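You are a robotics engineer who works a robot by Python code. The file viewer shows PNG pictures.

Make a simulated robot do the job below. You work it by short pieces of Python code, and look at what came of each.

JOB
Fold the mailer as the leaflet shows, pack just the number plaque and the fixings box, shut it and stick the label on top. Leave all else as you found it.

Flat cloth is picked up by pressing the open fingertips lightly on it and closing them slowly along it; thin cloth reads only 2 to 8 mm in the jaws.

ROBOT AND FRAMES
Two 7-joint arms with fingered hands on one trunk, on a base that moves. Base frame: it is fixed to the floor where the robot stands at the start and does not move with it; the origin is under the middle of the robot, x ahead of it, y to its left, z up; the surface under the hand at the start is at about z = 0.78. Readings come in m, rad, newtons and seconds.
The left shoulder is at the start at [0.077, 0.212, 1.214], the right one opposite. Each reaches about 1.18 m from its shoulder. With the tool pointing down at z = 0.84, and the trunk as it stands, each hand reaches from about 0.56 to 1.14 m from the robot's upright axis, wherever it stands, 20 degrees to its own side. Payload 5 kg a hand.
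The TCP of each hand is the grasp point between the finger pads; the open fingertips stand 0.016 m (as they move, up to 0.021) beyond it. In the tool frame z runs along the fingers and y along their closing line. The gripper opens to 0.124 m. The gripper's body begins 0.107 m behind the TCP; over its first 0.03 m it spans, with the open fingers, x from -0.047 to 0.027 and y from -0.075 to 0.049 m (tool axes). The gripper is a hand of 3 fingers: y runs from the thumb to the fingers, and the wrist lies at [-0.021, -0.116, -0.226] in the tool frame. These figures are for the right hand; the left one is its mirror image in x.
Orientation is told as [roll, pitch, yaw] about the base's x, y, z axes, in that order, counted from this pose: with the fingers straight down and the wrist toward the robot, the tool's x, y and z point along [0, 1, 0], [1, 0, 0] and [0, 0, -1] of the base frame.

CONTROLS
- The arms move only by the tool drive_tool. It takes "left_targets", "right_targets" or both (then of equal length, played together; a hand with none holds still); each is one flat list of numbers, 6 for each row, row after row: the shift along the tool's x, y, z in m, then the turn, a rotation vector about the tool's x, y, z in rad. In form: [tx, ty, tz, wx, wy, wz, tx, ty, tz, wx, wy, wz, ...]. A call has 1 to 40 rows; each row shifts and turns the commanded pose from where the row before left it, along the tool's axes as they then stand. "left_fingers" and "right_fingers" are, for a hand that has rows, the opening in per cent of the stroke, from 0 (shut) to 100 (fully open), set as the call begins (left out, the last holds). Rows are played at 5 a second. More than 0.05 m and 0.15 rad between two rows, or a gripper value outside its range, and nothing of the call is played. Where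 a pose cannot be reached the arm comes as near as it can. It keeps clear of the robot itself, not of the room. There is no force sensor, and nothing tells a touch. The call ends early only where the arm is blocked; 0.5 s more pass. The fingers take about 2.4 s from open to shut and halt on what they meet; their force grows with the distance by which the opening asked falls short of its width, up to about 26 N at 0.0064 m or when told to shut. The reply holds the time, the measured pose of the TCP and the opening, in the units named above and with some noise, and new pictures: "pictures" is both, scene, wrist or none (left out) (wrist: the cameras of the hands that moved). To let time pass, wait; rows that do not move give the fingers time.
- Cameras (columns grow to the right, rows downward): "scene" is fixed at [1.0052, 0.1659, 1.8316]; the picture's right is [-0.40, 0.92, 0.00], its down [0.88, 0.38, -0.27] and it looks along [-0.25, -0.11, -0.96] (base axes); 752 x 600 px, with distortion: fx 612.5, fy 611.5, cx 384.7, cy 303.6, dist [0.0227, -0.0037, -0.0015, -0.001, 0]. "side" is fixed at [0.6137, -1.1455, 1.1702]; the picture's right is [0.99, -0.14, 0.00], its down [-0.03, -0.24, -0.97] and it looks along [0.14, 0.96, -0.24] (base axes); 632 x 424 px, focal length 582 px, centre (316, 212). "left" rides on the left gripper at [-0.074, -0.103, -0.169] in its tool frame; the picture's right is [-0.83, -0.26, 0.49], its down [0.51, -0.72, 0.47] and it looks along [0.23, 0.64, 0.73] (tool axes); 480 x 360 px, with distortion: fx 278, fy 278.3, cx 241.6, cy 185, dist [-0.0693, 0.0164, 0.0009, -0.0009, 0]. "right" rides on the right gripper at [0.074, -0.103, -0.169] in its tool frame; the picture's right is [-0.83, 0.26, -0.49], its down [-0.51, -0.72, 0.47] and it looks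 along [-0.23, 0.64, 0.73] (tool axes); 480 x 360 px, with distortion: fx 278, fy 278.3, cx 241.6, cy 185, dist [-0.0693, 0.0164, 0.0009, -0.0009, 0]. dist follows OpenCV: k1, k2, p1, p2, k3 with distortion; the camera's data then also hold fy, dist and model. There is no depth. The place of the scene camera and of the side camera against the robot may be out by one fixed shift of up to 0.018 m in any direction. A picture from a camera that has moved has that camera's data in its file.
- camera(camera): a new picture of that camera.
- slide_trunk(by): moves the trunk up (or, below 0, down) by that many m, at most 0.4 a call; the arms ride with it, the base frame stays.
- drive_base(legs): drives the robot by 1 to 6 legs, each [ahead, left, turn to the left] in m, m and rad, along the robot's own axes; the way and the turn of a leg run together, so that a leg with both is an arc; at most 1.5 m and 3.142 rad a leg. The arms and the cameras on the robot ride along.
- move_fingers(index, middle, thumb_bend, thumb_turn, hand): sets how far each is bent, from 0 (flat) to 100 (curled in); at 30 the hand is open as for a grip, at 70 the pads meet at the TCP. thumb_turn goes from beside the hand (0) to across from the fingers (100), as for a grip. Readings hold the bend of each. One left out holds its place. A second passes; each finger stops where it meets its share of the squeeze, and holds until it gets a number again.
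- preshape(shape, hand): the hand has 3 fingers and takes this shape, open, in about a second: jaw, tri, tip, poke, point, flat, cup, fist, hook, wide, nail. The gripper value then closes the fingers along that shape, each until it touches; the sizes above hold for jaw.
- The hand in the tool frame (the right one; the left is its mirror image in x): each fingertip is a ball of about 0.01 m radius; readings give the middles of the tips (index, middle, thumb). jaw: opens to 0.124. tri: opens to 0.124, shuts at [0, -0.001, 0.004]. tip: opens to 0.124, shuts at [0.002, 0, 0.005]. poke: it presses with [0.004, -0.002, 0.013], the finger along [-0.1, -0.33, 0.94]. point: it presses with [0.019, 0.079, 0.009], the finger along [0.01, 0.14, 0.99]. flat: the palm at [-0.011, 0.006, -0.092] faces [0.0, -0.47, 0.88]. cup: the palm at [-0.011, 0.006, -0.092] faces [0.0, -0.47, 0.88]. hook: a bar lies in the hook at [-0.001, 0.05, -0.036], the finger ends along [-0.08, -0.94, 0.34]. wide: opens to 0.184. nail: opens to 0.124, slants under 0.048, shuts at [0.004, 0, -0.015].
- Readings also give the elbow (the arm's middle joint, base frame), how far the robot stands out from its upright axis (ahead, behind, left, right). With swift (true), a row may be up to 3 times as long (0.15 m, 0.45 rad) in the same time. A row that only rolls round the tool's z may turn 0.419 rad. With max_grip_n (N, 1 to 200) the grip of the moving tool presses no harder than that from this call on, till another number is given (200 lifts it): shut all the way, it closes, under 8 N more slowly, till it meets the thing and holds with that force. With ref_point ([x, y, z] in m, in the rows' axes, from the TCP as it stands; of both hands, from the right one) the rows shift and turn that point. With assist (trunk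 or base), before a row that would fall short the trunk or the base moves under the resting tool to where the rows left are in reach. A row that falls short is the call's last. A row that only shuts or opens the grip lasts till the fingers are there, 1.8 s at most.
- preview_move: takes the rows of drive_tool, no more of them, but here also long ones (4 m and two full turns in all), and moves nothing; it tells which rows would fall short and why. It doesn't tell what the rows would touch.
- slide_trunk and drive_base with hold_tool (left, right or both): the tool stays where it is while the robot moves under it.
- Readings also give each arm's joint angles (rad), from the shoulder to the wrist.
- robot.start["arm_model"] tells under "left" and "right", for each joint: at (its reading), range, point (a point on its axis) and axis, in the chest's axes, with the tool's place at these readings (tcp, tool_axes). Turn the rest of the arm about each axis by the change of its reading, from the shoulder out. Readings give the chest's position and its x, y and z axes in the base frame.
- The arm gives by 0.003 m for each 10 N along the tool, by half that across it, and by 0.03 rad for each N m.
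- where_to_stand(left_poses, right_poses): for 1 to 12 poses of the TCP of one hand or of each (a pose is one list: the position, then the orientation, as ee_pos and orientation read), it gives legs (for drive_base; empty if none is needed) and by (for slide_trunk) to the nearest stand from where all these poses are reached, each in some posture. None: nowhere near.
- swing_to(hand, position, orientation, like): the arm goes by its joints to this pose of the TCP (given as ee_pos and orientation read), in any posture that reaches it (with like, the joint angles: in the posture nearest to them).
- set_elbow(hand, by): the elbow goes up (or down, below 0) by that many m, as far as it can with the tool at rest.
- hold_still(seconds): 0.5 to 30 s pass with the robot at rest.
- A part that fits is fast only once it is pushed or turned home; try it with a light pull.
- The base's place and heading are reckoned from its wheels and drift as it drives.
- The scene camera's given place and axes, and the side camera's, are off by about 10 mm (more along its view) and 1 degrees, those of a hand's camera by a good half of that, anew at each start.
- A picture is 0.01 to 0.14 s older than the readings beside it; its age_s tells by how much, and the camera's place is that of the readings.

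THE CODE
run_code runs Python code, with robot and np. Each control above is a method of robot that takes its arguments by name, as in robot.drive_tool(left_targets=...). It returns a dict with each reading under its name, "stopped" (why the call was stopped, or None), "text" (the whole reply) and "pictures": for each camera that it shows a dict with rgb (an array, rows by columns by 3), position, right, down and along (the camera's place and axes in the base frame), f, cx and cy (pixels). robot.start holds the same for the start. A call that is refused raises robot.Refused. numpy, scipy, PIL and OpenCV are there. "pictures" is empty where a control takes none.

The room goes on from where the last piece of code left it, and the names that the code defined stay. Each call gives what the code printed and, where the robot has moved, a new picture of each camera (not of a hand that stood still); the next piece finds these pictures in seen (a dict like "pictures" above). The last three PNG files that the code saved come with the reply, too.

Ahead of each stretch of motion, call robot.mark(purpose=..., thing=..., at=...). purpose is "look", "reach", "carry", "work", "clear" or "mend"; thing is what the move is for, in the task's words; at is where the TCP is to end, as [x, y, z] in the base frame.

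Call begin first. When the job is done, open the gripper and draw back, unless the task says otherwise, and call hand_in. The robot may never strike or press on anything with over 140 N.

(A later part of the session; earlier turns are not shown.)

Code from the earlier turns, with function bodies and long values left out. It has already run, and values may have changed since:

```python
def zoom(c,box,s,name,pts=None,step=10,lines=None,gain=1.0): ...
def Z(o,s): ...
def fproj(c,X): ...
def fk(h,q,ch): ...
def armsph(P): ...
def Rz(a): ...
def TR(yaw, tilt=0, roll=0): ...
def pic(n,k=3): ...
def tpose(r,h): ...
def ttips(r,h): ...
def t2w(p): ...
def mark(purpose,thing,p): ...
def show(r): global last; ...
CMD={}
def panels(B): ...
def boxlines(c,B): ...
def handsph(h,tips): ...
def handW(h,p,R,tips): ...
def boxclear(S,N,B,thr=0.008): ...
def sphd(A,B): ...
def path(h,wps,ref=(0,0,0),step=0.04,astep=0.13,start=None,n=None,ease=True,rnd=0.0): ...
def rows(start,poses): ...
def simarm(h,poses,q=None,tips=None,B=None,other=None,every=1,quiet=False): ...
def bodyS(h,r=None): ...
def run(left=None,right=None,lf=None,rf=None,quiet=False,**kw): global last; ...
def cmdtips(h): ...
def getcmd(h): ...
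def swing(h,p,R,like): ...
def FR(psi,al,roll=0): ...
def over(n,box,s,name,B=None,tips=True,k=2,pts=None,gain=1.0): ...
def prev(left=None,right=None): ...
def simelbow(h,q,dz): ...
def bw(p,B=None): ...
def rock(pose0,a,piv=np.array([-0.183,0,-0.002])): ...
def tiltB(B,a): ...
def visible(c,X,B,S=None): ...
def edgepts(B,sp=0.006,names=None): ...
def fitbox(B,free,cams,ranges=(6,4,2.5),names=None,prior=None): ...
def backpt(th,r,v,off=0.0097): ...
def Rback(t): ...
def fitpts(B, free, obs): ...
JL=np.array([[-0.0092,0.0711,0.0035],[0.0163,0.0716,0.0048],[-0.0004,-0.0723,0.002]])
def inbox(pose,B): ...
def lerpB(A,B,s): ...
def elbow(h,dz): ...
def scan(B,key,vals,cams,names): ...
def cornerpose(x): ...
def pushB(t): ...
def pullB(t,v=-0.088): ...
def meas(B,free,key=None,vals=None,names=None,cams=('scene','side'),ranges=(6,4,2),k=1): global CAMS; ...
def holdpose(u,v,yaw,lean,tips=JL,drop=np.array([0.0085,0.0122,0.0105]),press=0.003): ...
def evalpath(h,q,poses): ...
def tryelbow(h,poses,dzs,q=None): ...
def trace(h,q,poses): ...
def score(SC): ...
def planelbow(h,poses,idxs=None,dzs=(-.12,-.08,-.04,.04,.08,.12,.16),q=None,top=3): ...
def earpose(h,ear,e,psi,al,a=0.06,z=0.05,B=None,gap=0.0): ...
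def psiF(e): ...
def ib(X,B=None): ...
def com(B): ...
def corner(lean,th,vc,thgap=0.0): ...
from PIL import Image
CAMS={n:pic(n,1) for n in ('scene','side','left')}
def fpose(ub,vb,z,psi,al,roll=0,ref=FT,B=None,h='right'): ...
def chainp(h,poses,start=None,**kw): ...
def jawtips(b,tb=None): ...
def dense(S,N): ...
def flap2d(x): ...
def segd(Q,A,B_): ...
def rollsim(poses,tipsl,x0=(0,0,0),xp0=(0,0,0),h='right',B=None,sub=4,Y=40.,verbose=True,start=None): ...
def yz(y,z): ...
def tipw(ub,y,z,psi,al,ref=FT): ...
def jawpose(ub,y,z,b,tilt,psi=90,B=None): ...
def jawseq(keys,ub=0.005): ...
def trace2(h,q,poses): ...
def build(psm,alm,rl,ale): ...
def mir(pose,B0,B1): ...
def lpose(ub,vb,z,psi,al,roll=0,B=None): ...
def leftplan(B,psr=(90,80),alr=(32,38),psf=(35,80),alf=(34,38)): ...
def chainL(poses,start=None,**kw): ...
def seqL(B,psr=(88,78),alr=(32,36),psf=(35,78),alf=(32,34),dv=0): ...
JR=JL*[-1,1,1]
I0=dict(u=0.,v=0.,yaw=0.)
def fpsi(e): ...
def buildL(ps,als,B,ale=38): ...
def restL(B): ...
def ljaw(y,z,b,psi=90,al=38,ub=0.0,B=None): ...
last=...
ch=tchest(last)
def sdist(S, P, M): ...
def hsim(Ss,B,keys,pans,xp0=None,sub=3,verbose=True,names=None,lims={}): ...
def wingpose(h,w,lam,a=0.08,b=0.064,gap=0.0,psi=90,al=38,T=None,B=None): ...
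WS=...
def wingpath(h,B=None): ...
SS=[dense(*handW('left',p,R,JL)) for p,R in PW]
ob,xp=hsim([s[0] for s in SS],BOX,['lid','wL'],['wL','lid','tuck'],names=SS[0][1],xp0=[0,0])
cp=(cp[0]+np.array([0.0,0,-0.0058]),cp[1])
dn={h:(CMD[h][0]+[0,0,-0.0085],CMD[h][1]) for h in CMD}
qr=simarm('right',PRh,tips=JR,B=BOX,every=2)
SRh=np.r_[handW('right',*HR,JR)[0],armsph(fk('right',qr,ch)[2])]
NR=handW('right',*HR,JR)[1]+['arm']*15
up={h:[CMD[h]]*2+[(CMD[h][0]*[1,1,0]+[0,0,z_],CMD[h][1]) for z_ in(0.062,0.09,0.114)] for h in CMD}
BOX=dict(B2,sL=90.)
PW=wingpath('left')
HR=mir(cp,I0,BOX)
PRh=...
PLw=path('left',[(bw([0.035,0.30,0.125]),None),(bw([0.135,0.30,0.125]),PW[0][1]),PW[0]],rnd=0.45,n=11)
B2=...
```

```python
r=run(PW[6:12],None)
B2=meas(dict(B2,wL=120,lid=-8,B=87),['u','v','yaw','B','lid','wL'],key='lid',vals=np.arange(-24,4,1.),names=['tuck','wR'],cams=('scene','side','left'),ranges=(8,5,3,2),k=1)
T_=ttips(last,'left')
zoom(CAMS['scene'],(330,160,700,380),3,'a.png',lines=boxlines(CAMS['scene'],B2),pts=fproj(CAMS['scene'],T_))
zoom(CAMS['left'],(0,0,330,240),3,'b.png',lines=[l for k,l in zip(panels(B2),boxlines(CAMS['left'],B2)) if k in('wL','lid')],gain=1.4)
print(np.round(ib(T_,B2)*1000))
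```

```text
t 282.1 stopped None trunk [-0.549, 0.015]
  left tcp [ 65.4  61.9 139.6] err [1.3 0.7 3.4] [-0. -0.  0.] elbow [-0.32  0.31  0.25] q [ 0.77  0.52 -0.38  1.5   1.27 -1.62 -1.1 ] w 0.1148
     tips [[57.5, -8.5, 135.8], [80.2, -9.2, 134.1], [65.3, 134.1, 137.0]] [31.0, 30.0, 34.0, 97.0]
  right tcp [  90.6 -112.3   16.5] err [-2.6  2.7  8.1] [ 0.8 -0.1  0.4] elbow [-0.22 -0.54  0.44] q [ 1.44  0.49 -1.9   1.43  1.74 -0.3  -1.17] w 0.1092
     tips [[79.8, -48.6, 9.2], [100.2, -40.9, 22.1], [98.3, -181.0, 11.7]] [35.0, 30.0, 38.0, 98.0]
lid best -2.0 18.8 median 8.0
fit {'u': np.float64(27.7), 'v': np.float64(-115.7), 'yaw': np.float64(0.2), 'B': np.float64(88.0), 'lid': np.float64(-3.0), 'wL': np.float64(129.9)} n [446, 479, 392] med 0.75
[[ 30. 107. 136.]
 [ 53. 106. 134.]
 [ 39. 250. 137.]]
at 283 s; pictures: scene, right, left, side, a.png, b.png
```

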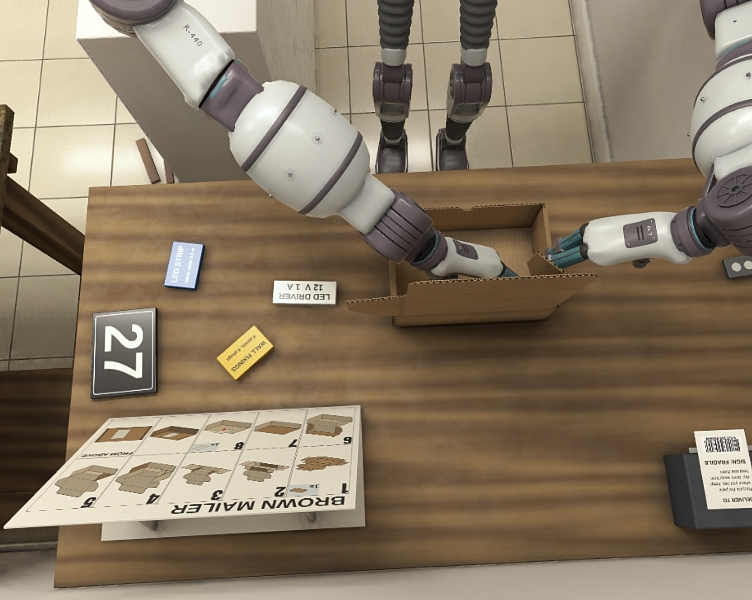

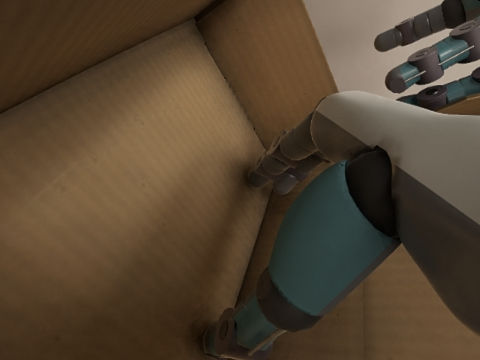

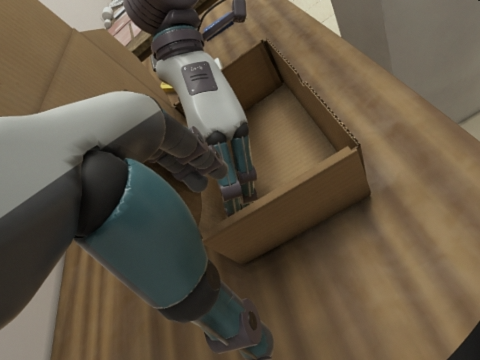

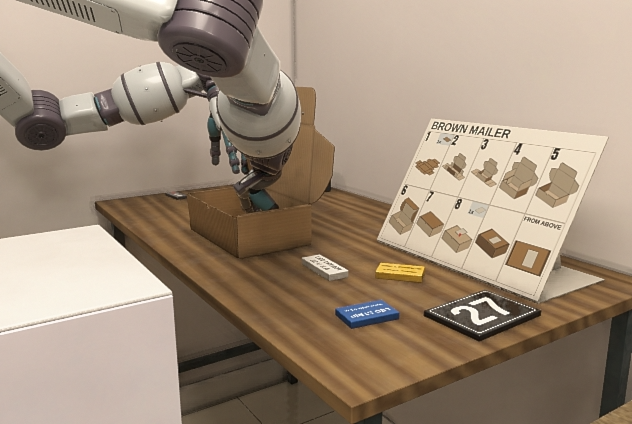

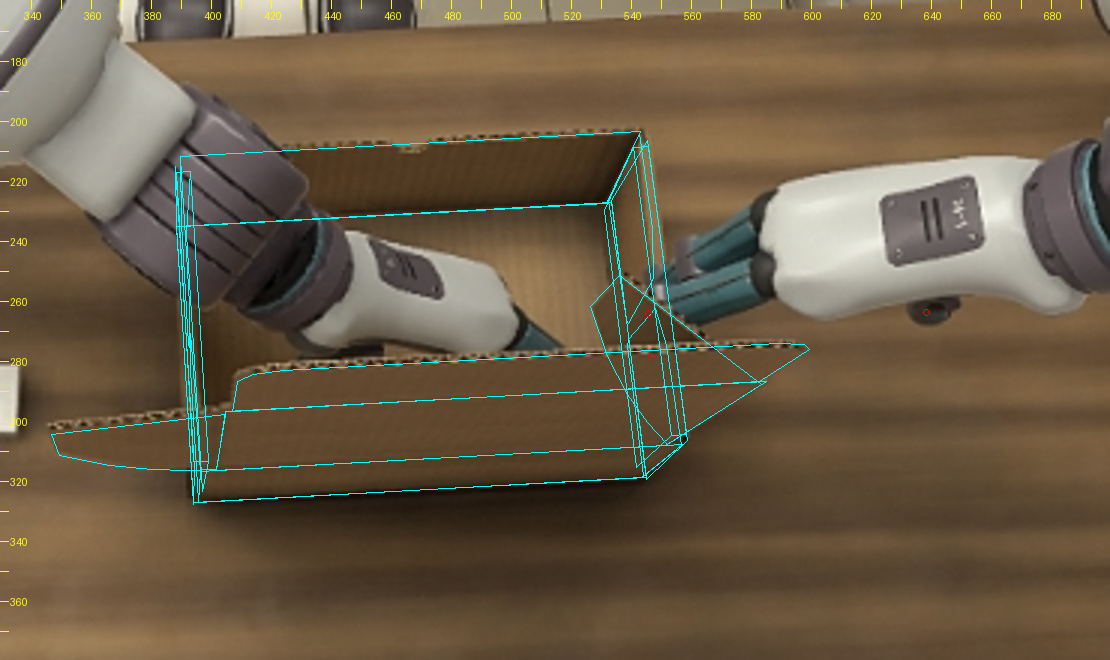

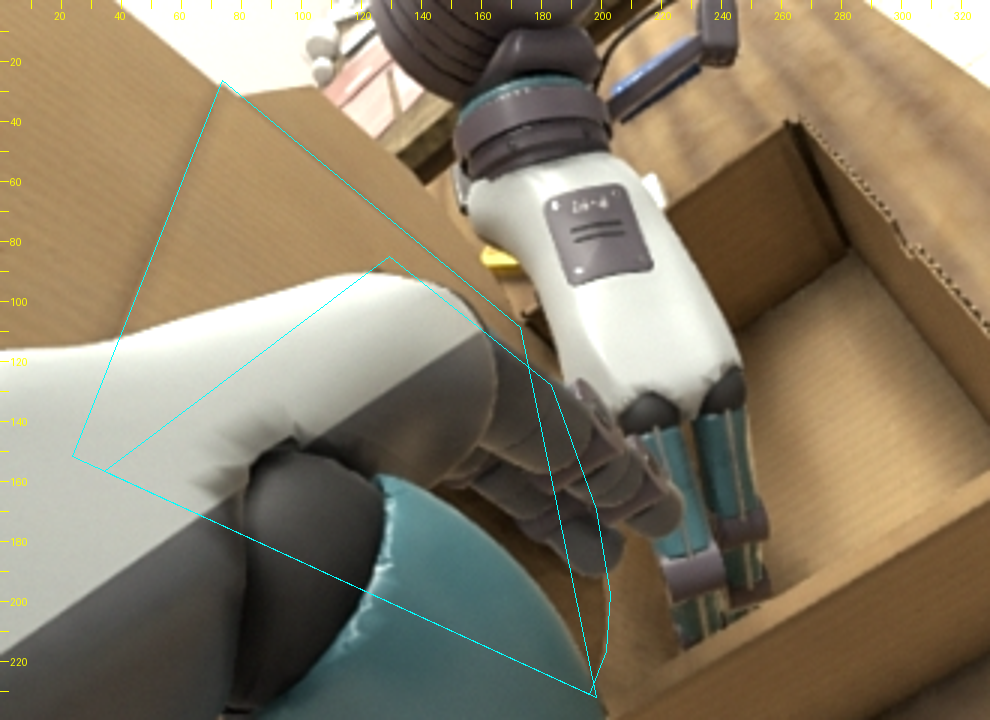

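```python
pe=(PW[11][0]*0.3+PW[12][0]*0.7,PW[12][1])
r=run([pe],None,quiet=True)
B3=meas(dict(BOX,wL=135,lid=-5,B=87),['u','v','yaw','B','lid','wL'],cams=('scene','side'),ranges=(6,4,2),k=1)
Pb=path('left',[(bw([0.025,0.195,0.135]),None),(bw([0.015,0.222,0.13]),None)],n=3,ease=False)
r=run(Pb,None)
B2=meas(dict(B3,wL=98,lid=-2),['u','v','yaw','B','lid','wL'],key='wL',vals=np.arange(80,115,2.),names=['wL'],cams=('scene','side'),ranges=(5,3,2),k=2)
T_=ttips(last,'left')
zoom(CAMS['scene'],(330,160,700,380),3,'a.png',lines=boxlines(CAMS['scene'],B2),pts=fproj(CAMS['scene'],T_))
zoom(CAMS['side'],(160,50,400,280),4,'b.png',lines=boxlines(CAMS['side'],B2))
```

```text
fit {'u': np.float64(26.0), 'v': np.float64(-117.5), 'yaw': np.float64(-0.6), 'B': np.float64(86.0), 'lid': np.float64(-1.7), 'wL': np.float64(132.8)} n [473, 482] med 0.72
t 289.0 stopped None trunk [-0.549, 0.015]
  left tcp [ 40.5 104.9 131.4] err [-1.3 -0.4  1.4] [ 0.1 -0.1  0.1] elbow [-0.35  0.34  0.25] q [ 0.7   0.58 -0.33  1.54  1.31 -1.63 -1.13] w 0.1145
     tips [[32.7, 34.4, 127.5], [56.2, 32.1, 127.4], [40.4, 177.1, 128.9]] [31.0, 30.0, 34.0, 97.0]
  right tcp [  90.9 -112.3   16.7] err [-2.4  2.8  8.3] [ 0.6 -0.   0.4] elbow [-0.22 -0.54  0.44] q [ 1.44  0.49 -1.9   1.43  1.74 -0.3  -1.18] w 0.1092
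     tips [[79.8, -49.8, 9.5], [100.4, -40.9, 22.0], [98.5, -181.0, 12.1]] [35.0, 30.0, 38.0, 98.0]
wL best 84.0 9.1 median 7.2
fit {'u': np.float64(26.0), 'v': np.float64(-117.7), 'yaw': np.float64(-0.5), 'B': np.float64(85.4), 'lid': np.float64(-0.2), 'wL': np.float64(83.2)} n [429, 485] med 0.69
at 290 s; pictures: scene, left, side, a.png, b.png
```

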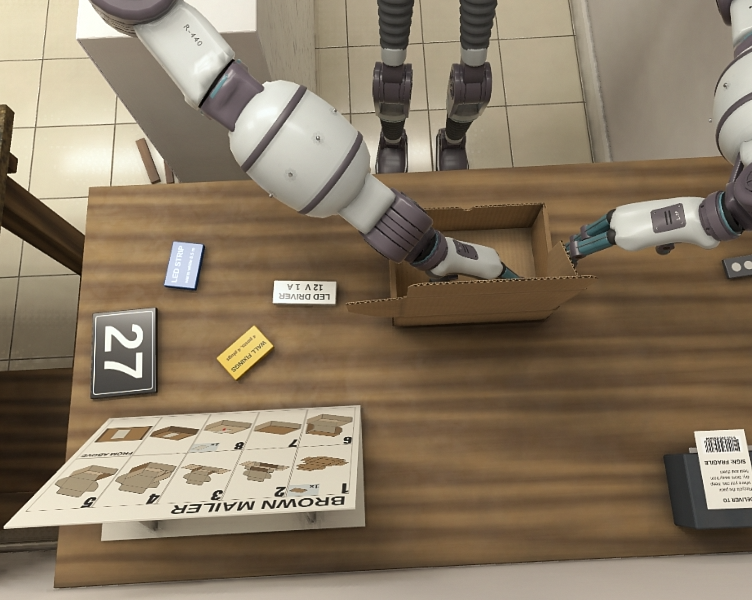

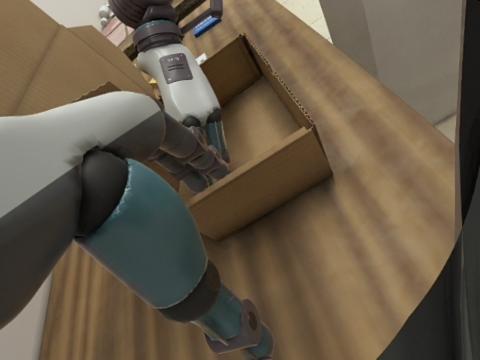

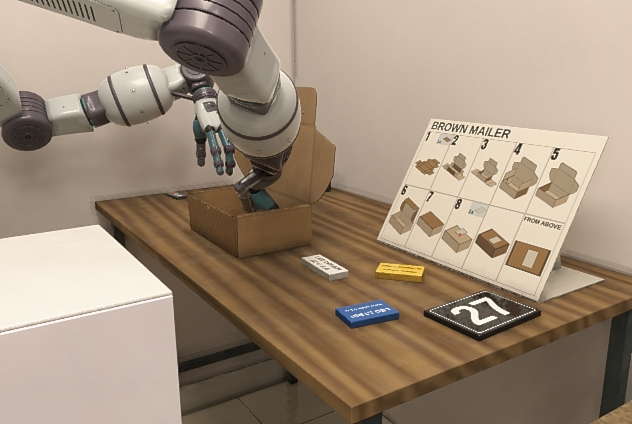

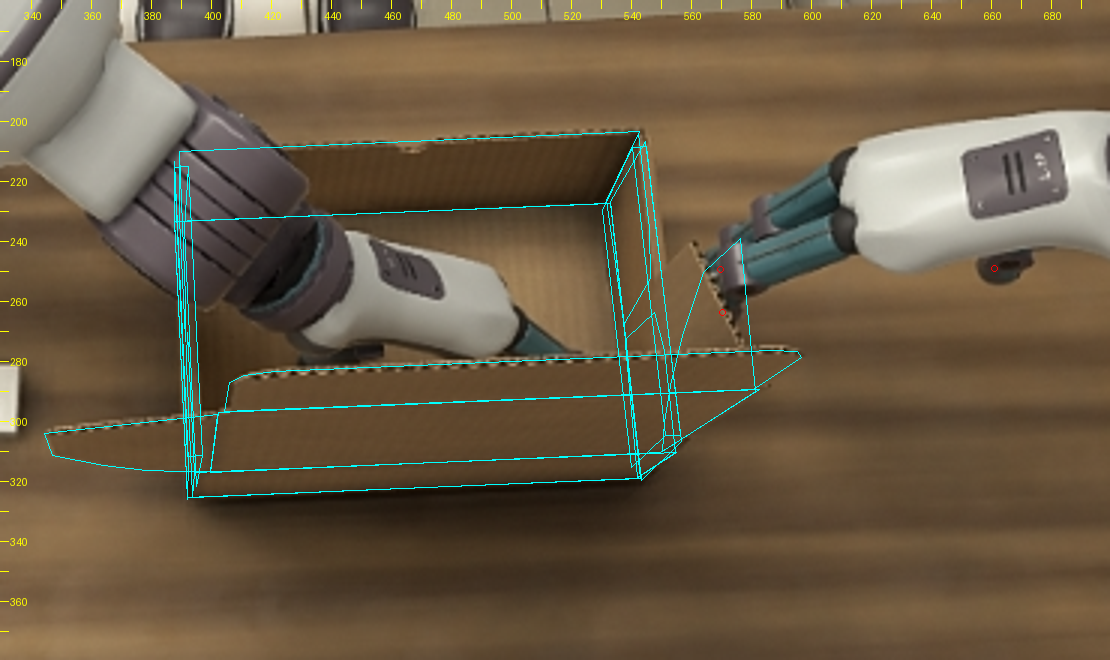

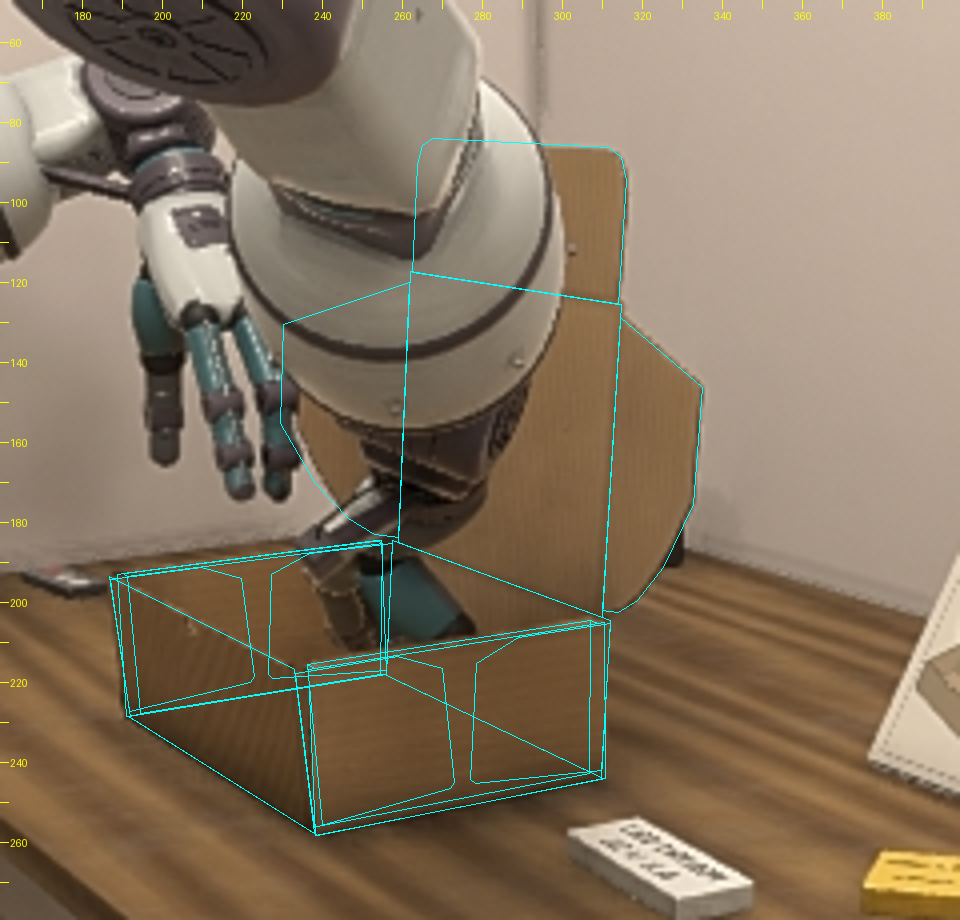

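```python
z=Z((330,160),3)
B2=fitpts(dict(B2,wL=98),['wL'],[(CAMS['scene'],'wL',(309,201),z(693,242))]);BOX=dict(B2)
WS2=WS[:-1]+[(127.5,-11,45.3)]
def wingpath(h,B=None): return [wingpose(h,0,(B or BOX)['lid'],a=0.036,b=0.058,gap=0.009,B=B)]+[wingpose(h,w,l,a=0.036,b=b/1000,B=B) for w,l,b in WS2]
Bn=dict(BOX,B=87.5)
PWr=wingpath('right',Bn);PWr[0]=wingpose('right',0,0,a=0.036,b=0.058,gap=0.009)
HCL=inbox(holdpose(0.004,-0.006,-90,24,drop=np.array([0.0085,0.0122,0.0105]),press=0.0052),BOX)
c0=CMD['right']
PRo=path('right',[(c0[0]+[-0.012,0,0.035],None),(bw([0.02,-0.03,0.118]),Rz(BOX['yaw'])@FR(92,38,-18)),(bw([0.015,-0.16,0.125]),Rz(BOX['yaw'])@FR(90,38,-6)),(bw([0.04,-0.30,0.125]),PWr[0][1]),(bw([0.14,-0.30,0.125]),None),PWr[0]],rnd=0.45)
n=len(PRo);print(n)
PLi=[CMD['left']]*4+path('left',[(bw([-0.022,0.17,0.125]),Rz(BOX['yaw'])@FR(-90,38,14)),(bw([-0.012,0.01,0.112]),HCL[1]),(HCL[0]+[0,0,0.025],HCL[1]),HCL],rnd=0.45,n=n-4)
SLs=[handW('left',*p,JL)[0] for p in PLi]
qr=simarm('right',PRo,tips=JR,B=BOX,other=SLs)
ql=simarm('left',PLi[4:],tips=JL,B=BOX)
SLh=np.r_[handW('left',*HCL,JL)[0],armsph(fk('left',ql,ch)[2])];NL=handW('left',*HCL,JL)[1]+['arm']*15
print(boxclear(SLh,NL,dict(BOX,B=89,lid=8),0.02))
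q=simarm('right',PWr[1:],q=qr,tips=JR,other=SLh,every=3)
prev(PLi,PRo+PWr[1:])
```

```text
fit {'wL': 99.3} res [0.1]
15
 0 e0 el[-0.22 -0.55  0.46] lim0.63 arm 156 table hand 13 table other 67 {'B': 'midT 8'}
 1 e0 el[-0.22 -0.56  0.48] lim0.64 arm 196 table hand 48 table other 62 {}
 2 e0 el[-0.22 -0.58  0.5 ] lim0.68 arm 235 table hand 80 table other 68 {}
 3 e0 el[-0.23 -0.59  0.51] lim0.71 arm 258 lf2 hand 103 table other 89 {}
 4 e0 el[-0.24 -0.61  0.51] lim0.72 arm 251 lf2 hand 107 table other 113 {}
 5 e0 el[-0.26 -0.63  0.51] lim0.73 arm 248 lf2 hand 105 driver other 129 {}
 6 e0 el[-0.27 -0.65  0.52] lim0.73 arm 246 lf2 hand 101 driver other 146 {}
 7 e0 el[-0.29 -0.66  0.51] lim0.74 arm 240 lf2 hand 101 driver other 152 {}
 8 e0 el[-0.29 -0.67  0.51] lim0.70 arm 231 lf3 hand 101 driver other 159 {}
 9 e0 el[-0.3  -0.67  0.51] lim0.66 arm 223 lf3 hand 101 driver other 166 {}
10 e0 el[-0.29 -0.67  0.51] lim0.63 arm 204 lf3 hand 100 driver other 162 {}
11 e0 el[-0.27 -0.64  0.5 ] lim0.60 arm 169 lf3 hand 106 driver other 159 {}
12 e0 el[-0.24 -0.6   0.49] lim0.57 arm 139 lf3 hand 85 lf1 other 171 {}
13 e0 el[-0.24 -0.59  0.49] lim0.58 arm 138 lf3 hand 83 lf1 other 154 {'wR': 'idx 8'}
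14 e0 el[-0.23 -0.59  0.49] lim0.59 arm 142 lf3 hand 88 lf1 other 144 {'wR': 'idx -2'}
 0 e0 el[-0.36  0.34  0.24] lim0.40 arm 63 wallL hand 117 table {}
 1 e0 el[-0.38  0.34  0.23] lim0.44 arm 62 wallL hand 113 table {}
 2 e0 el[-0.39  0.33  0.22] lim0.49 arm 66 wallL hand 110 table {}
 3 e0 el[-0.39  0.32  0.21] lim0.55 arm 82 wallL hand 107 table {}
 4 e0 el[-0.39  0.3   0.2 ] lim0.60 arm 99 wallL hand 104 table {}
 5 e0 el[-0.4   0.28  0.19] lim0.66 arm 119 wallL hand 102 table {}
 6 e0 el[-0.4   0.26  0.18] lim0.66 arm 139 wallL hand 99 table {}
 7 e0 el[-0.4   0.25  0.17] lim0.69 arm 153 wallL hand 79 table {}
 8 e0 el[-0.41  0.24  0.17] lim0.75 arm 157 table hand 46 table {}
 9 e0 el[-0.41  0.23  0.16] lim0.74 arm 135 table hand 12 table {}
10 e0 el[-0.41  0.23  0.16] lim0.74 arm 124 table hand -5 table {'base': 'idxT -7'}
{'base': 'idxT -7', 'wL': 'arm -0'}
 0 e0 el[-0.24 -0.61  0.5 ] lim0.60 arm 155 lf3 hand 101 lf1 other 135
 3 e0 el[-0.27 -0.64  0.51] lim0.64 arm 191 lf3 hand 101 driver other 105
 6 e0 el[-0.28 -0.65  0.51] lim0.68 arm 219 lf3 hand 98 driver other 68
 9 e0 el[-0.27 -0.64  0.52] lim0.71 arm 229 lf3 hand 109 driver other 53
11 e0 el[-0.26 -0.63  0.52] lim0.70 arm 220 lf3 hand 113 driver other 55
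['every row is in reach']
at 292 s; pictures: scene, side
```

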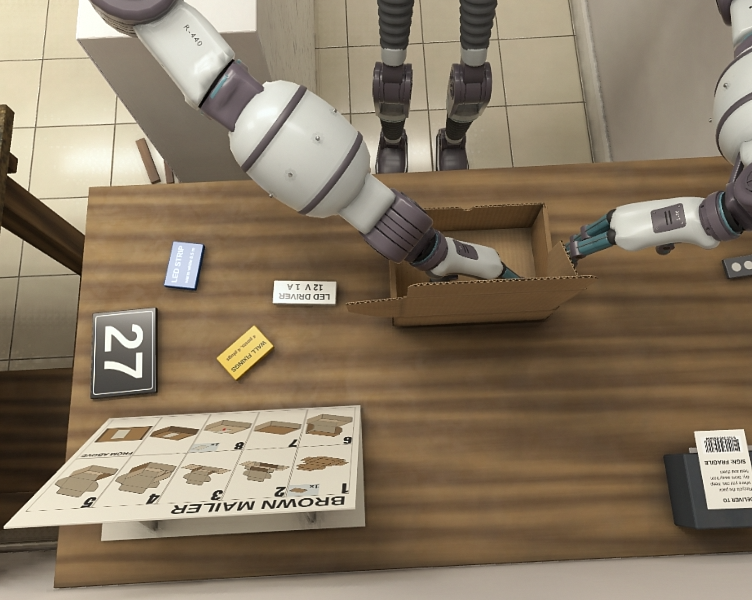

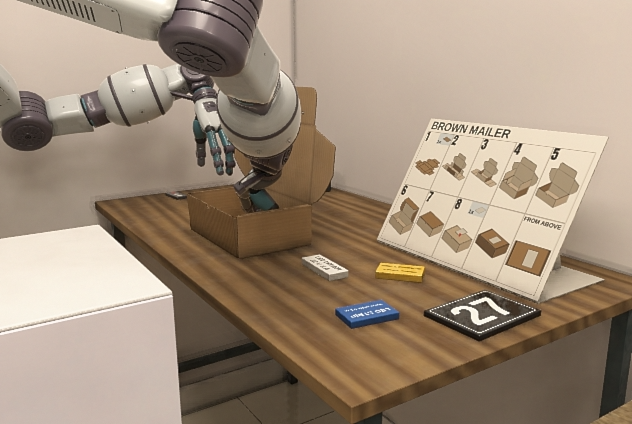

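```python
PWr[0]=wingpose('right',0,0,a=0.036,b=0.058,gap=0.016)
PRo=path('right',[(c0[0]+[-0.012,0,0.035],None),(bw([0.02,-0.03,0.118]),Rz(BOX['yaw'])@FR(92,38,-18)),(bw([0.015,-0.16,0.125]),Rz(BOX['yaw'])@FR(90,38,-6)),(bw([0.04,-0.30,0.125]),PWr[0][1]),(bw([0.14,-0.30,0.125]),None),PWr[0]],rnd=0.45,n=15)
mark('reach','mailer: right lid wing',PWr[0][0])
r=run(PLi,PRo)
if not r['stopped'] and (tpose(last,'left')[0]-CMD['left'][0])[2]>0.003:
    mark('work','mailer: right lid wing',PWr[-1][0])
    r=run(None,PWr[1:6],quiet=True)
    B2=meas(dict(BOX,wR=49,lid=6,B=89),['u','v','yaw','B','lid','wR'],cams=('scene','side'),ranges=(8,5,3,2),k=1)
    if not r['stopped'] and abs(B2['yaw']-BOX['yaw'])<2 and abs(B2['u']-BOX['u'])<0.004 and B2['lid']<14:
        r=run(None,PWr[6:])
        B2=meas(dict(B2,wR=132,lid=-3,B=86),['u','v','yaw','B','lid','wR'],cams=('scene','side'),ranges=(8,5,3,2),k=2)
    else: show(last)
    zoom(CAMS['scene'],(300,160,670,380),3,'a.png',lines=boxlines(CAMS['scene'],B2))
```

```text
t 296.3 stopped None trunk [-0.549, 0.015]
  left tcp [  33.1 -123.6   13.5] err [3.1 0.2 4.7] [-0.3 -0.3  0.3] elbow [-0.41  0.23  0.16] q [ 0.51  0.34 -0.51  1.67  0.85 -1.11 -1.19] w 0.1145
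     tips [[26.3, -194.5, 7.8], [48.5, -193.7, 19.0], [35.8, -49.9, 11.1]] [30.0, 30.0, 35.0, 98.0]
  right tcp [ 157.2 -369.9  124.3] err [ 0.8 -0.8  0.2] [-0.  -0.1 -0.1] elbow [-0.23 -0.59  0.49] q [ 1.54  0.6  -1.73  0.98  2.27 -1.1  -1.5 ] w 0.1161
     tips [[149.9, -299.5, 121.2], [174.3, -299.9, 119.3], [156.5, -442.8, 121.3]] [31.0, 30.0, 34.0, 97.0]
fit {'u': np.float64(24.6), 'v': np.float64(-118.7), 'yaw': np.float64(-0.5), 'B': np.float64(88.7), 'lid': np.float64(6.4), 'wR': np.float64(47.1)} n [355, 634] med 0.51
t 302.1 stopped None trunk [-0.549, 0.015]
  left tcp [  31.6 -124.3   14.5] err [ 1.6 -0.5  5.7] [-0.1 -0.3 -0.3] elbow [-0.41  0.23  0.16] q [ 0.51  0.34 -0.52  1.67  0.85 -1.12 -1.19] w 0.1116
     tips [[25.1, -192.9, 7.9], [46.2, -194.6, 19.8], [32.9, -53.6, 12.0]] [32.0, 30.0, 38.0, 98.0]
  right tcp [  64.8 -291.3  136.7] err [-0.7  1.  -0.3] [-0.  -0.  -0.1] elbow [-0.26 -0.64  0.51] q [ 1.59  0.72 -1.8   1.42  2.14 -0.9  -1.22] w 0.116
     tips [[57.3, -220.6, 133.1], [81.1, -218.5, 131.7], [64.1, -364.2, 133.7]] [31.0, 30.0, 34.0, 97.0]
fit {'u': np.float64(25.3), 'v': np.float64(-119.1), 'yaw': np.float64(-0.8), 'B': np.float64(85.5), 'lid': np.float64(-2.4), 'wR': np.float64(129.5)} n [418, 557] med 0.51
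at 303 s; pictures: scene, right, left, side, a.png
```

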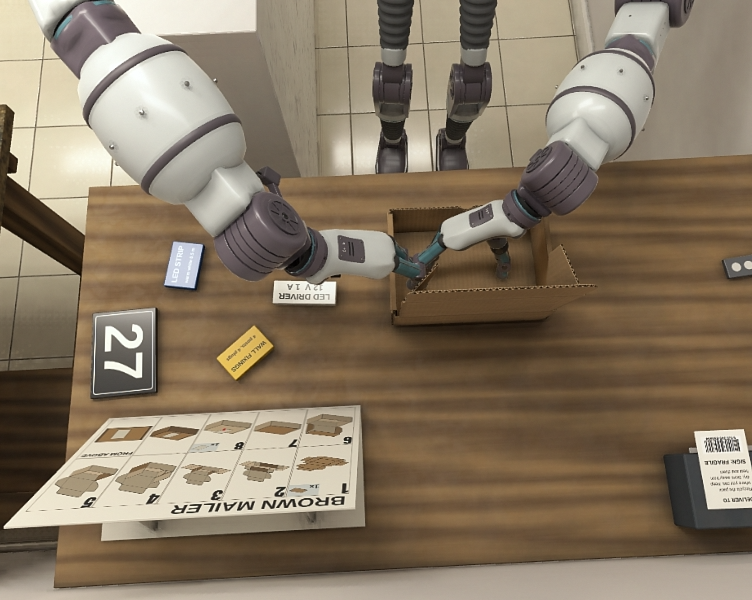

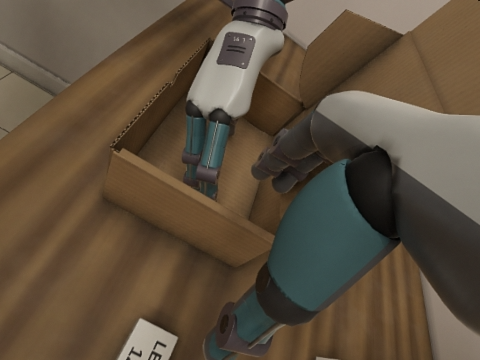

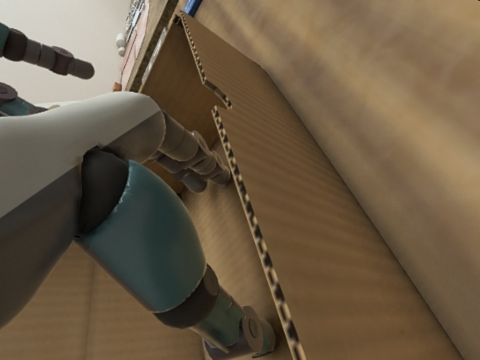

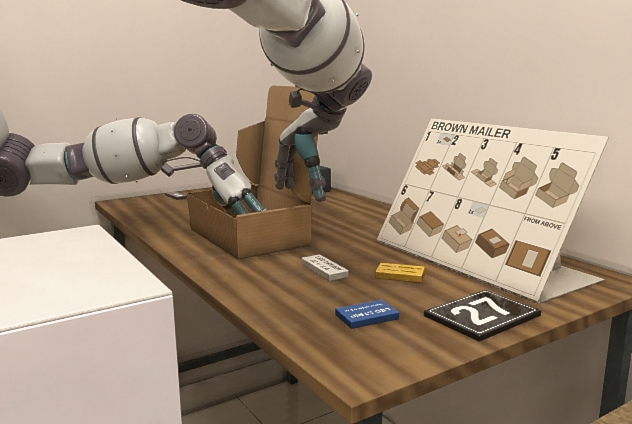

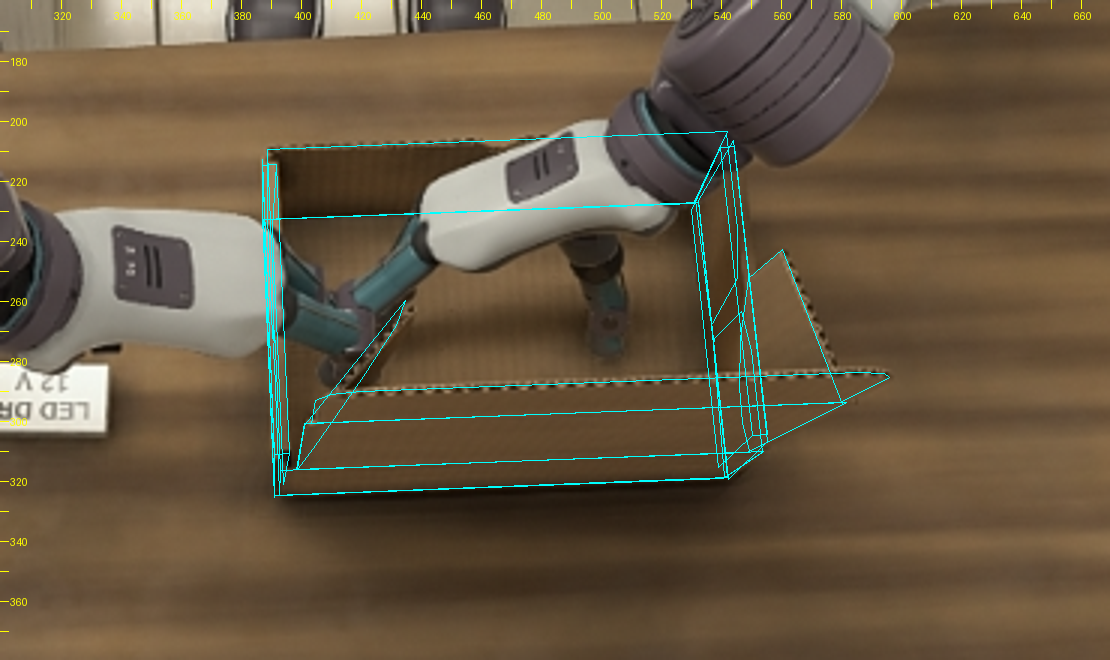

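```python
BOX=dict(B2)
cs=pic('scene',2);cd=pic('side',2)
Image.fromarray(cs['rgb']).save('a.png')
zoom(cs,(300,160,670,380),3,'b.png',lines=boxlines(cs,BOX))
zoom(cd,(160,50,400,280),4,'c.png',lines=boxlines(cd,BOX))
```

```text
at 305 s; pictures: a.png, b.png, c.png
```

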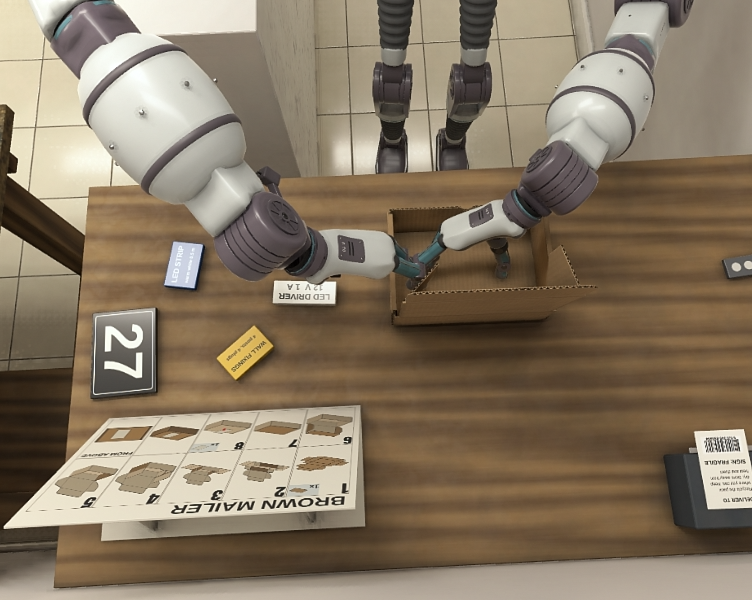

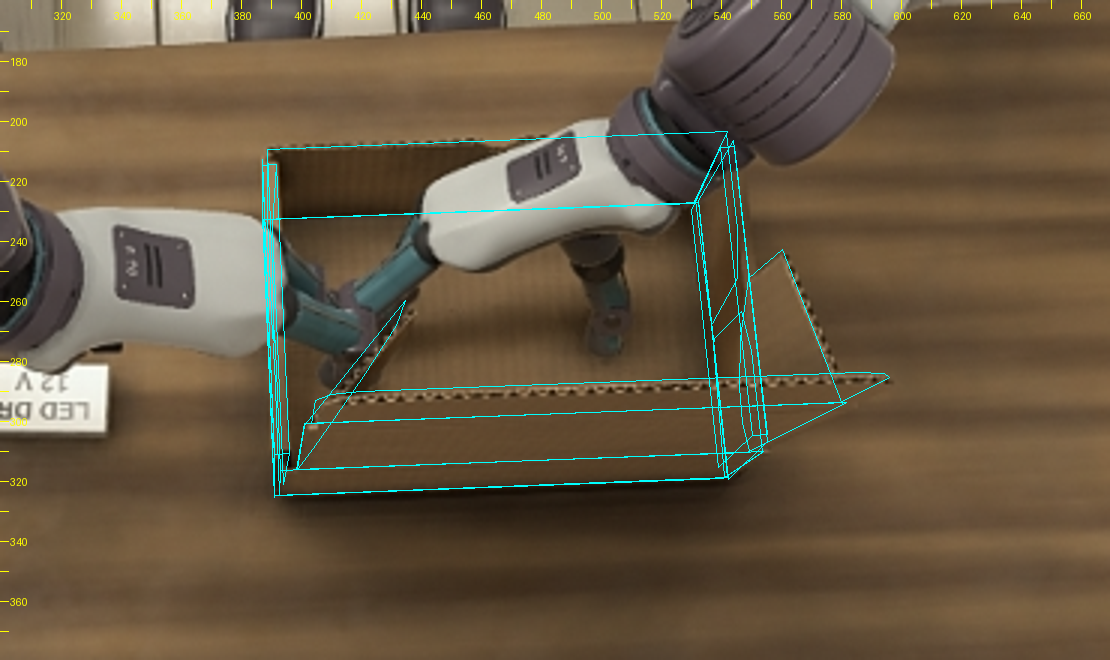

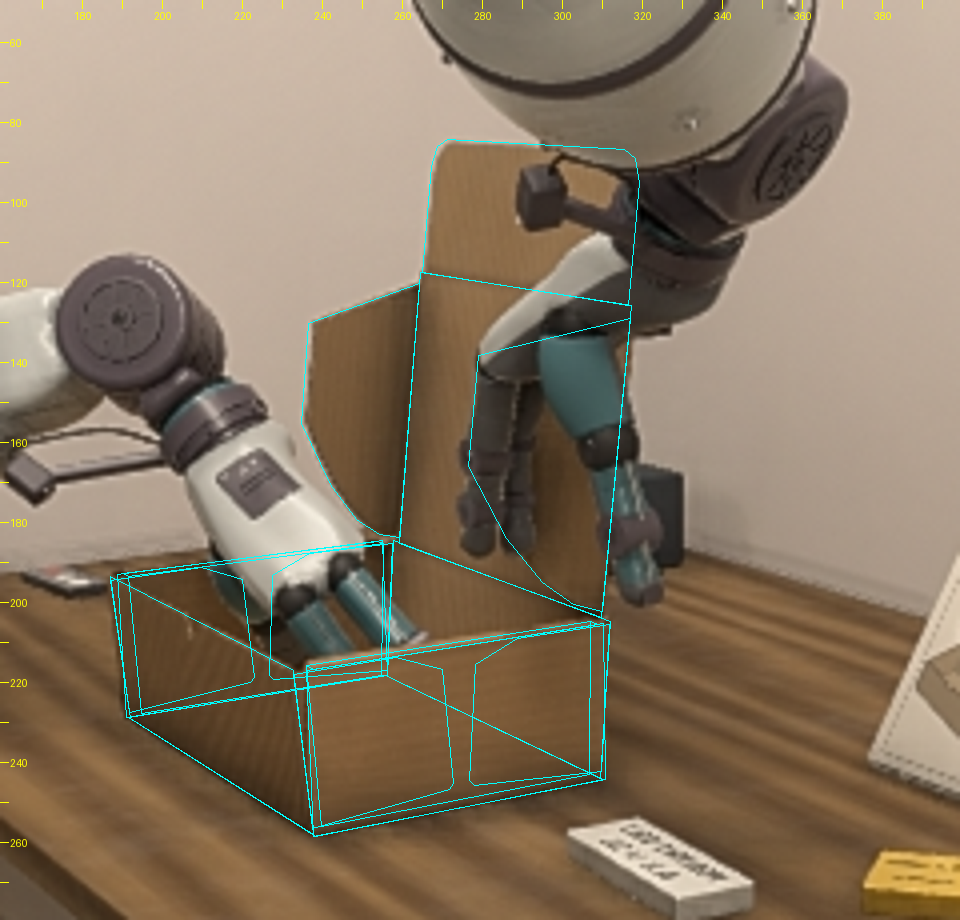

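```python
R=CMD['right'][1]
print(ib(CMD['right'][0]))
P=path('right',[(bw((0.025,-0.195,0.135)),R),(bw((0.018,-0.226,0.145)),R)],step=0.018)
print(len(P))
simarm('right',P,B=dict(BOX,wR=97),other=bodyS('left'))
mark('clear','right lid wing',P[-1][0])
run(right=P)
cs=pic('scene',2);cd=pic('side',2)
B2=dict(BOX,wR=97)
zoom(cs,(300,160,670,380),3,'b.png',lines=boxlines(cs,B2))
zoom(cs,(360,220,460,340),8,'a.png')
zoom(cd,(160,50,400,280),4,'c.png',lines=boxlines(cd,B2))
```

```text
[ 0.042 -0.173  0.137]
5
 0 e0 el[-0.27 -0.64  0.51] lim0.72 arm 224 lf3 hand 111 driver other 50 {'wR': 'idx -12'}
 1 e0 el[-0.28 -0.65  0.52] lim0.73 arm 233 lf3 hand 110 driver other 53 {'wR': 'mid -11'}
 2 e0 el[-0.29 -0.66  0.52] lim0.72 arm 239 lf3 hand 113 driver other 62 {'wR': 'mid 1'}
 3 e0 el[-0.29 -0.67  0.52] lim0.72 arm 244 lf3 hand 118 driver other 75 {}
 4 e0 el[-0.3  -0.67  0.52] lim0.71 arm 246 lf3 hand 120 driver other 82 {}
t 307.6 stopped None trunk [-0.549, 0.015]
  left tcp [  32.4 -125.4   16.4] err [ 2.4 -1.7  7.6] [-0.7 -0.4  0.2] elbow [-0.41  0.23  0.16] q [ 0.51  0.34 -0.51  1.68  0.85 -1.11 -1.19] w 0.1094
     tips [[26.7, -189.4, 9.6], [47.7, -195.5, 22.3], [33.0, -57.1, 11.9]] [35.0, 30.0, 38.0, 97.0]
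  right tcp [  39.8 -345.5  142.7] err [-0.5 -0.2 -2.3] [-0.  -0.  -0.1] elbow [-0.3  -0.67  0.52] q [ 1.61  0.83 -1.81  1.48  2.15 -0.91 -1.27] w 0.1157
     tips [[32.3, -274.8, 139.1], [56.3, -274.6, 137.8], [38.4, -417.4, 140.6]] [31.0, 30.0, 34.0, 97.0]
at 308 s; pictures: scene, right, side, b.png, a.png, c.png
```

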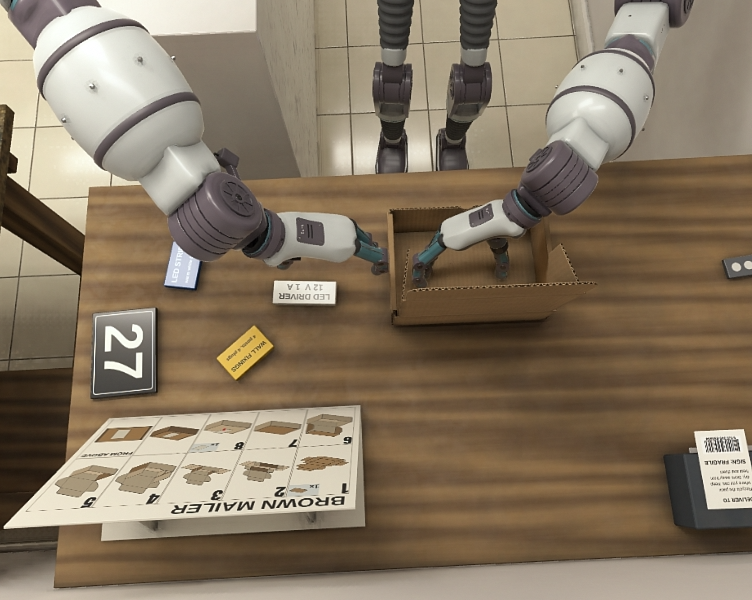

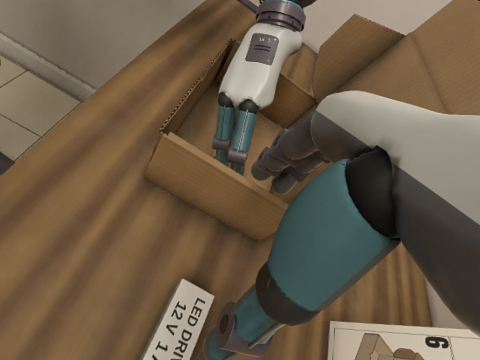

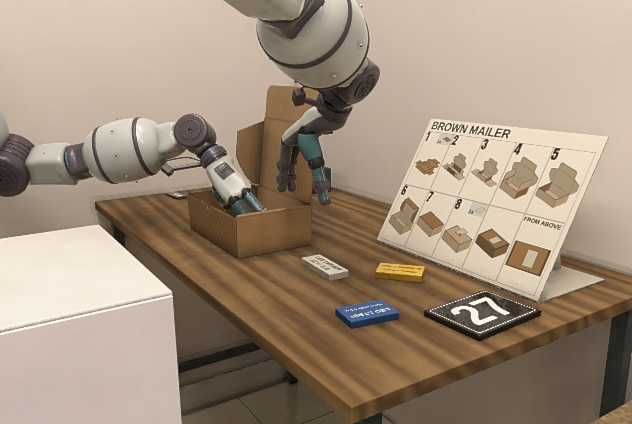

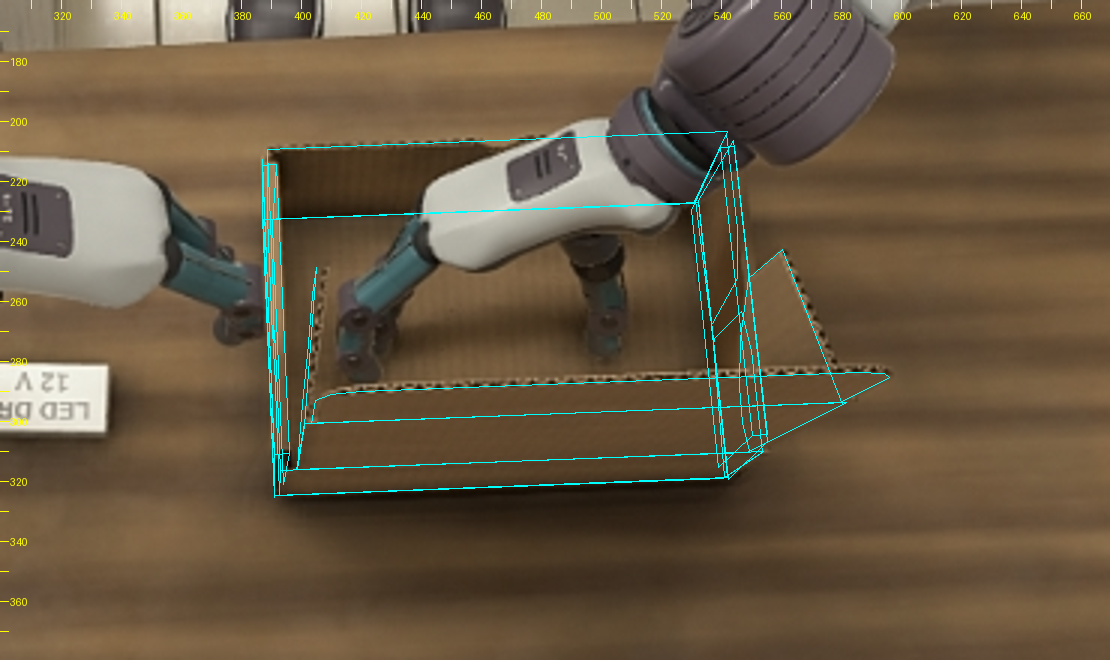

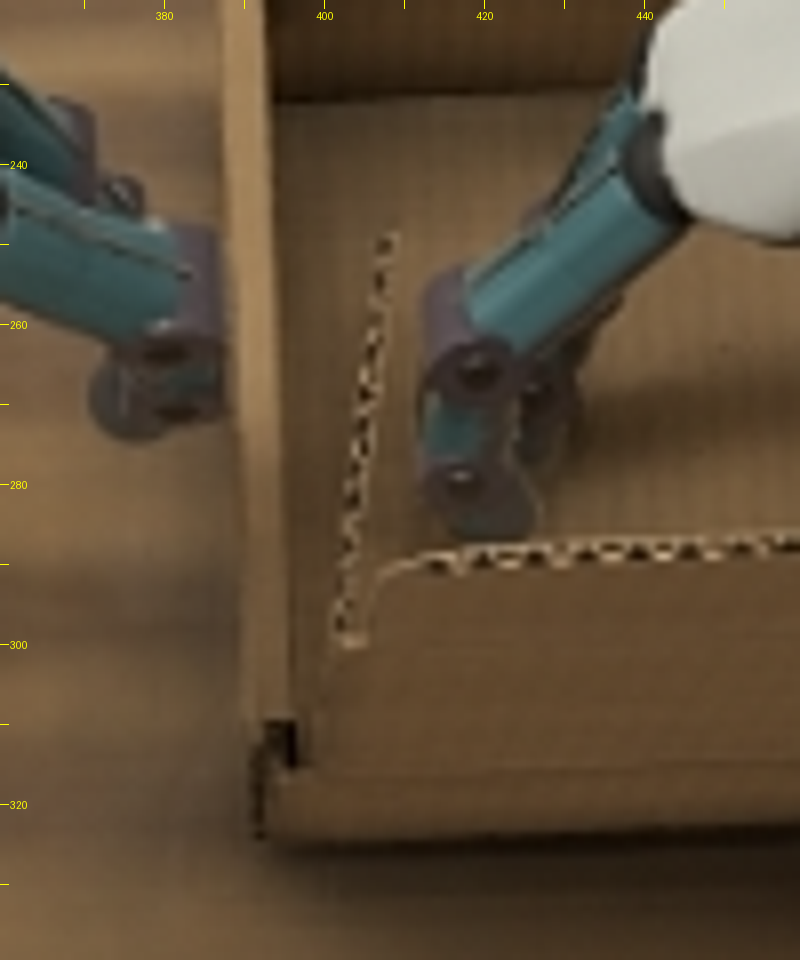

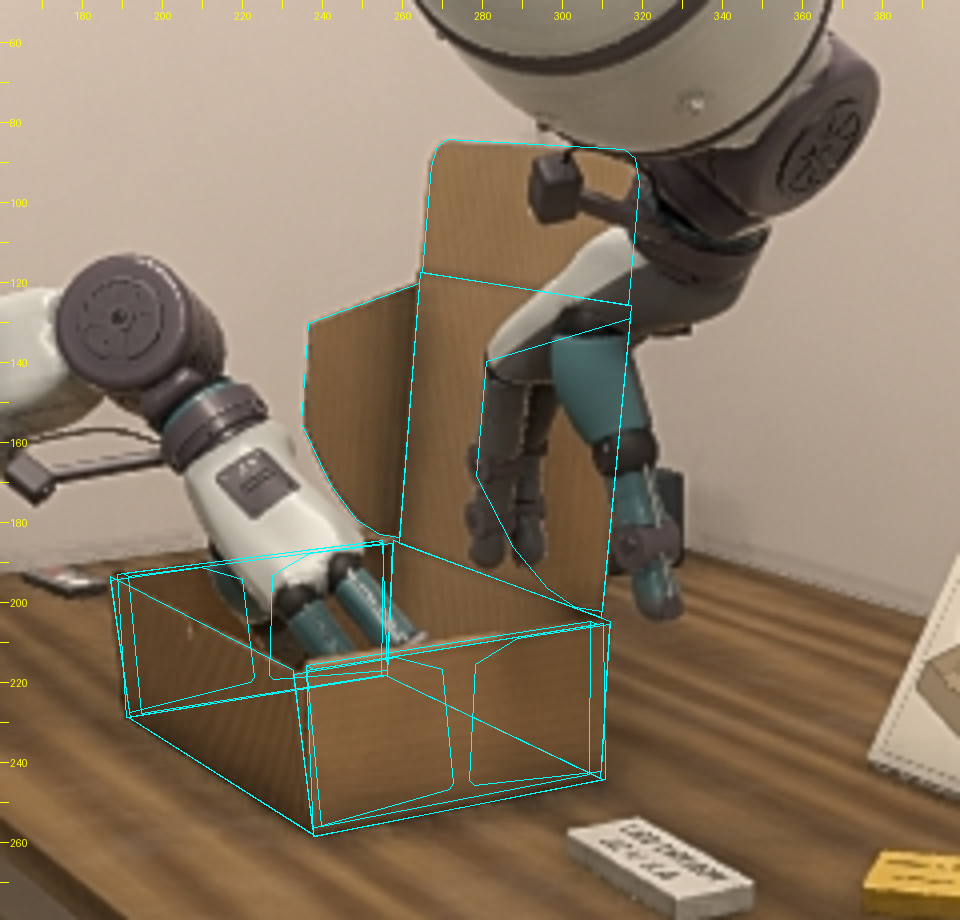

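```python
B2=meas(dict(BOX,wR=99.5,tuck=0.),['u','v','yaw','B','lid','tuck','F','wL','wR'],ranges=(3,2),k=2)
print({k:round(v,4) for k,v in B2.items()})
zoom(CAMS['scene'],(300,160,670,380),3,'b.png',lines=boxlines(CAMS['scene'],B2))
zoom(CAMS['side'],(160,50,400,280),4,'c.png',lines=boxlines(CAMS['side'],B2))
def tuckpose(L,tau,dl,r=0.06,vb=-0.055,B=None,off=0.):
    B=dict(BOX if B is None else B);B['lid']=L-B['B'];B['tuck']=tau;M=panels(B)['tuck'][1]
    c=M[:3,:3]@np.array([0.3435+r,vb,off])+M[:3,3];R=Rz(B['yaw'])@TR(0,L+tau-dl-90)
    return (c-R@np.array([-0.002,0,0.0045]),R),B
```

```text
fit {'u': np.float64(25.1), 'v': np.float64(-119.1), 'yaw': np.float64(-0.9), 'B': np.float64(85.1), 'lid': np.float64(-1.6), 'tuck': np.float64(-0.2), 'F': np.float64(86.6), 'wL': np.float64(99.3), 'wR': np.float64(100.8)} n [451, 579] med 0.51
{'u': 0.0251, 'v': -0.1191, 'yaw': -0.8715, 'B': 85.1094, 'eBR': 90.0, 'lid': -1.6211, 'pitch': 0.0, 'z': 0.0, 'eBL': 90.0, 'F': 86.5589, 'eFR': 90.0, 'sR': 90.0, 'tR': 90.0, 'iR': 91.5, 'eFL': 90.0, 'sL': 90.0, 'tL': 90.0, 'iL': 91.5, 'wL': 99.3475, 'wR': 100.7519, 'tuck': -0.2383}
at 311 s; pictures: b.png, c.png
```

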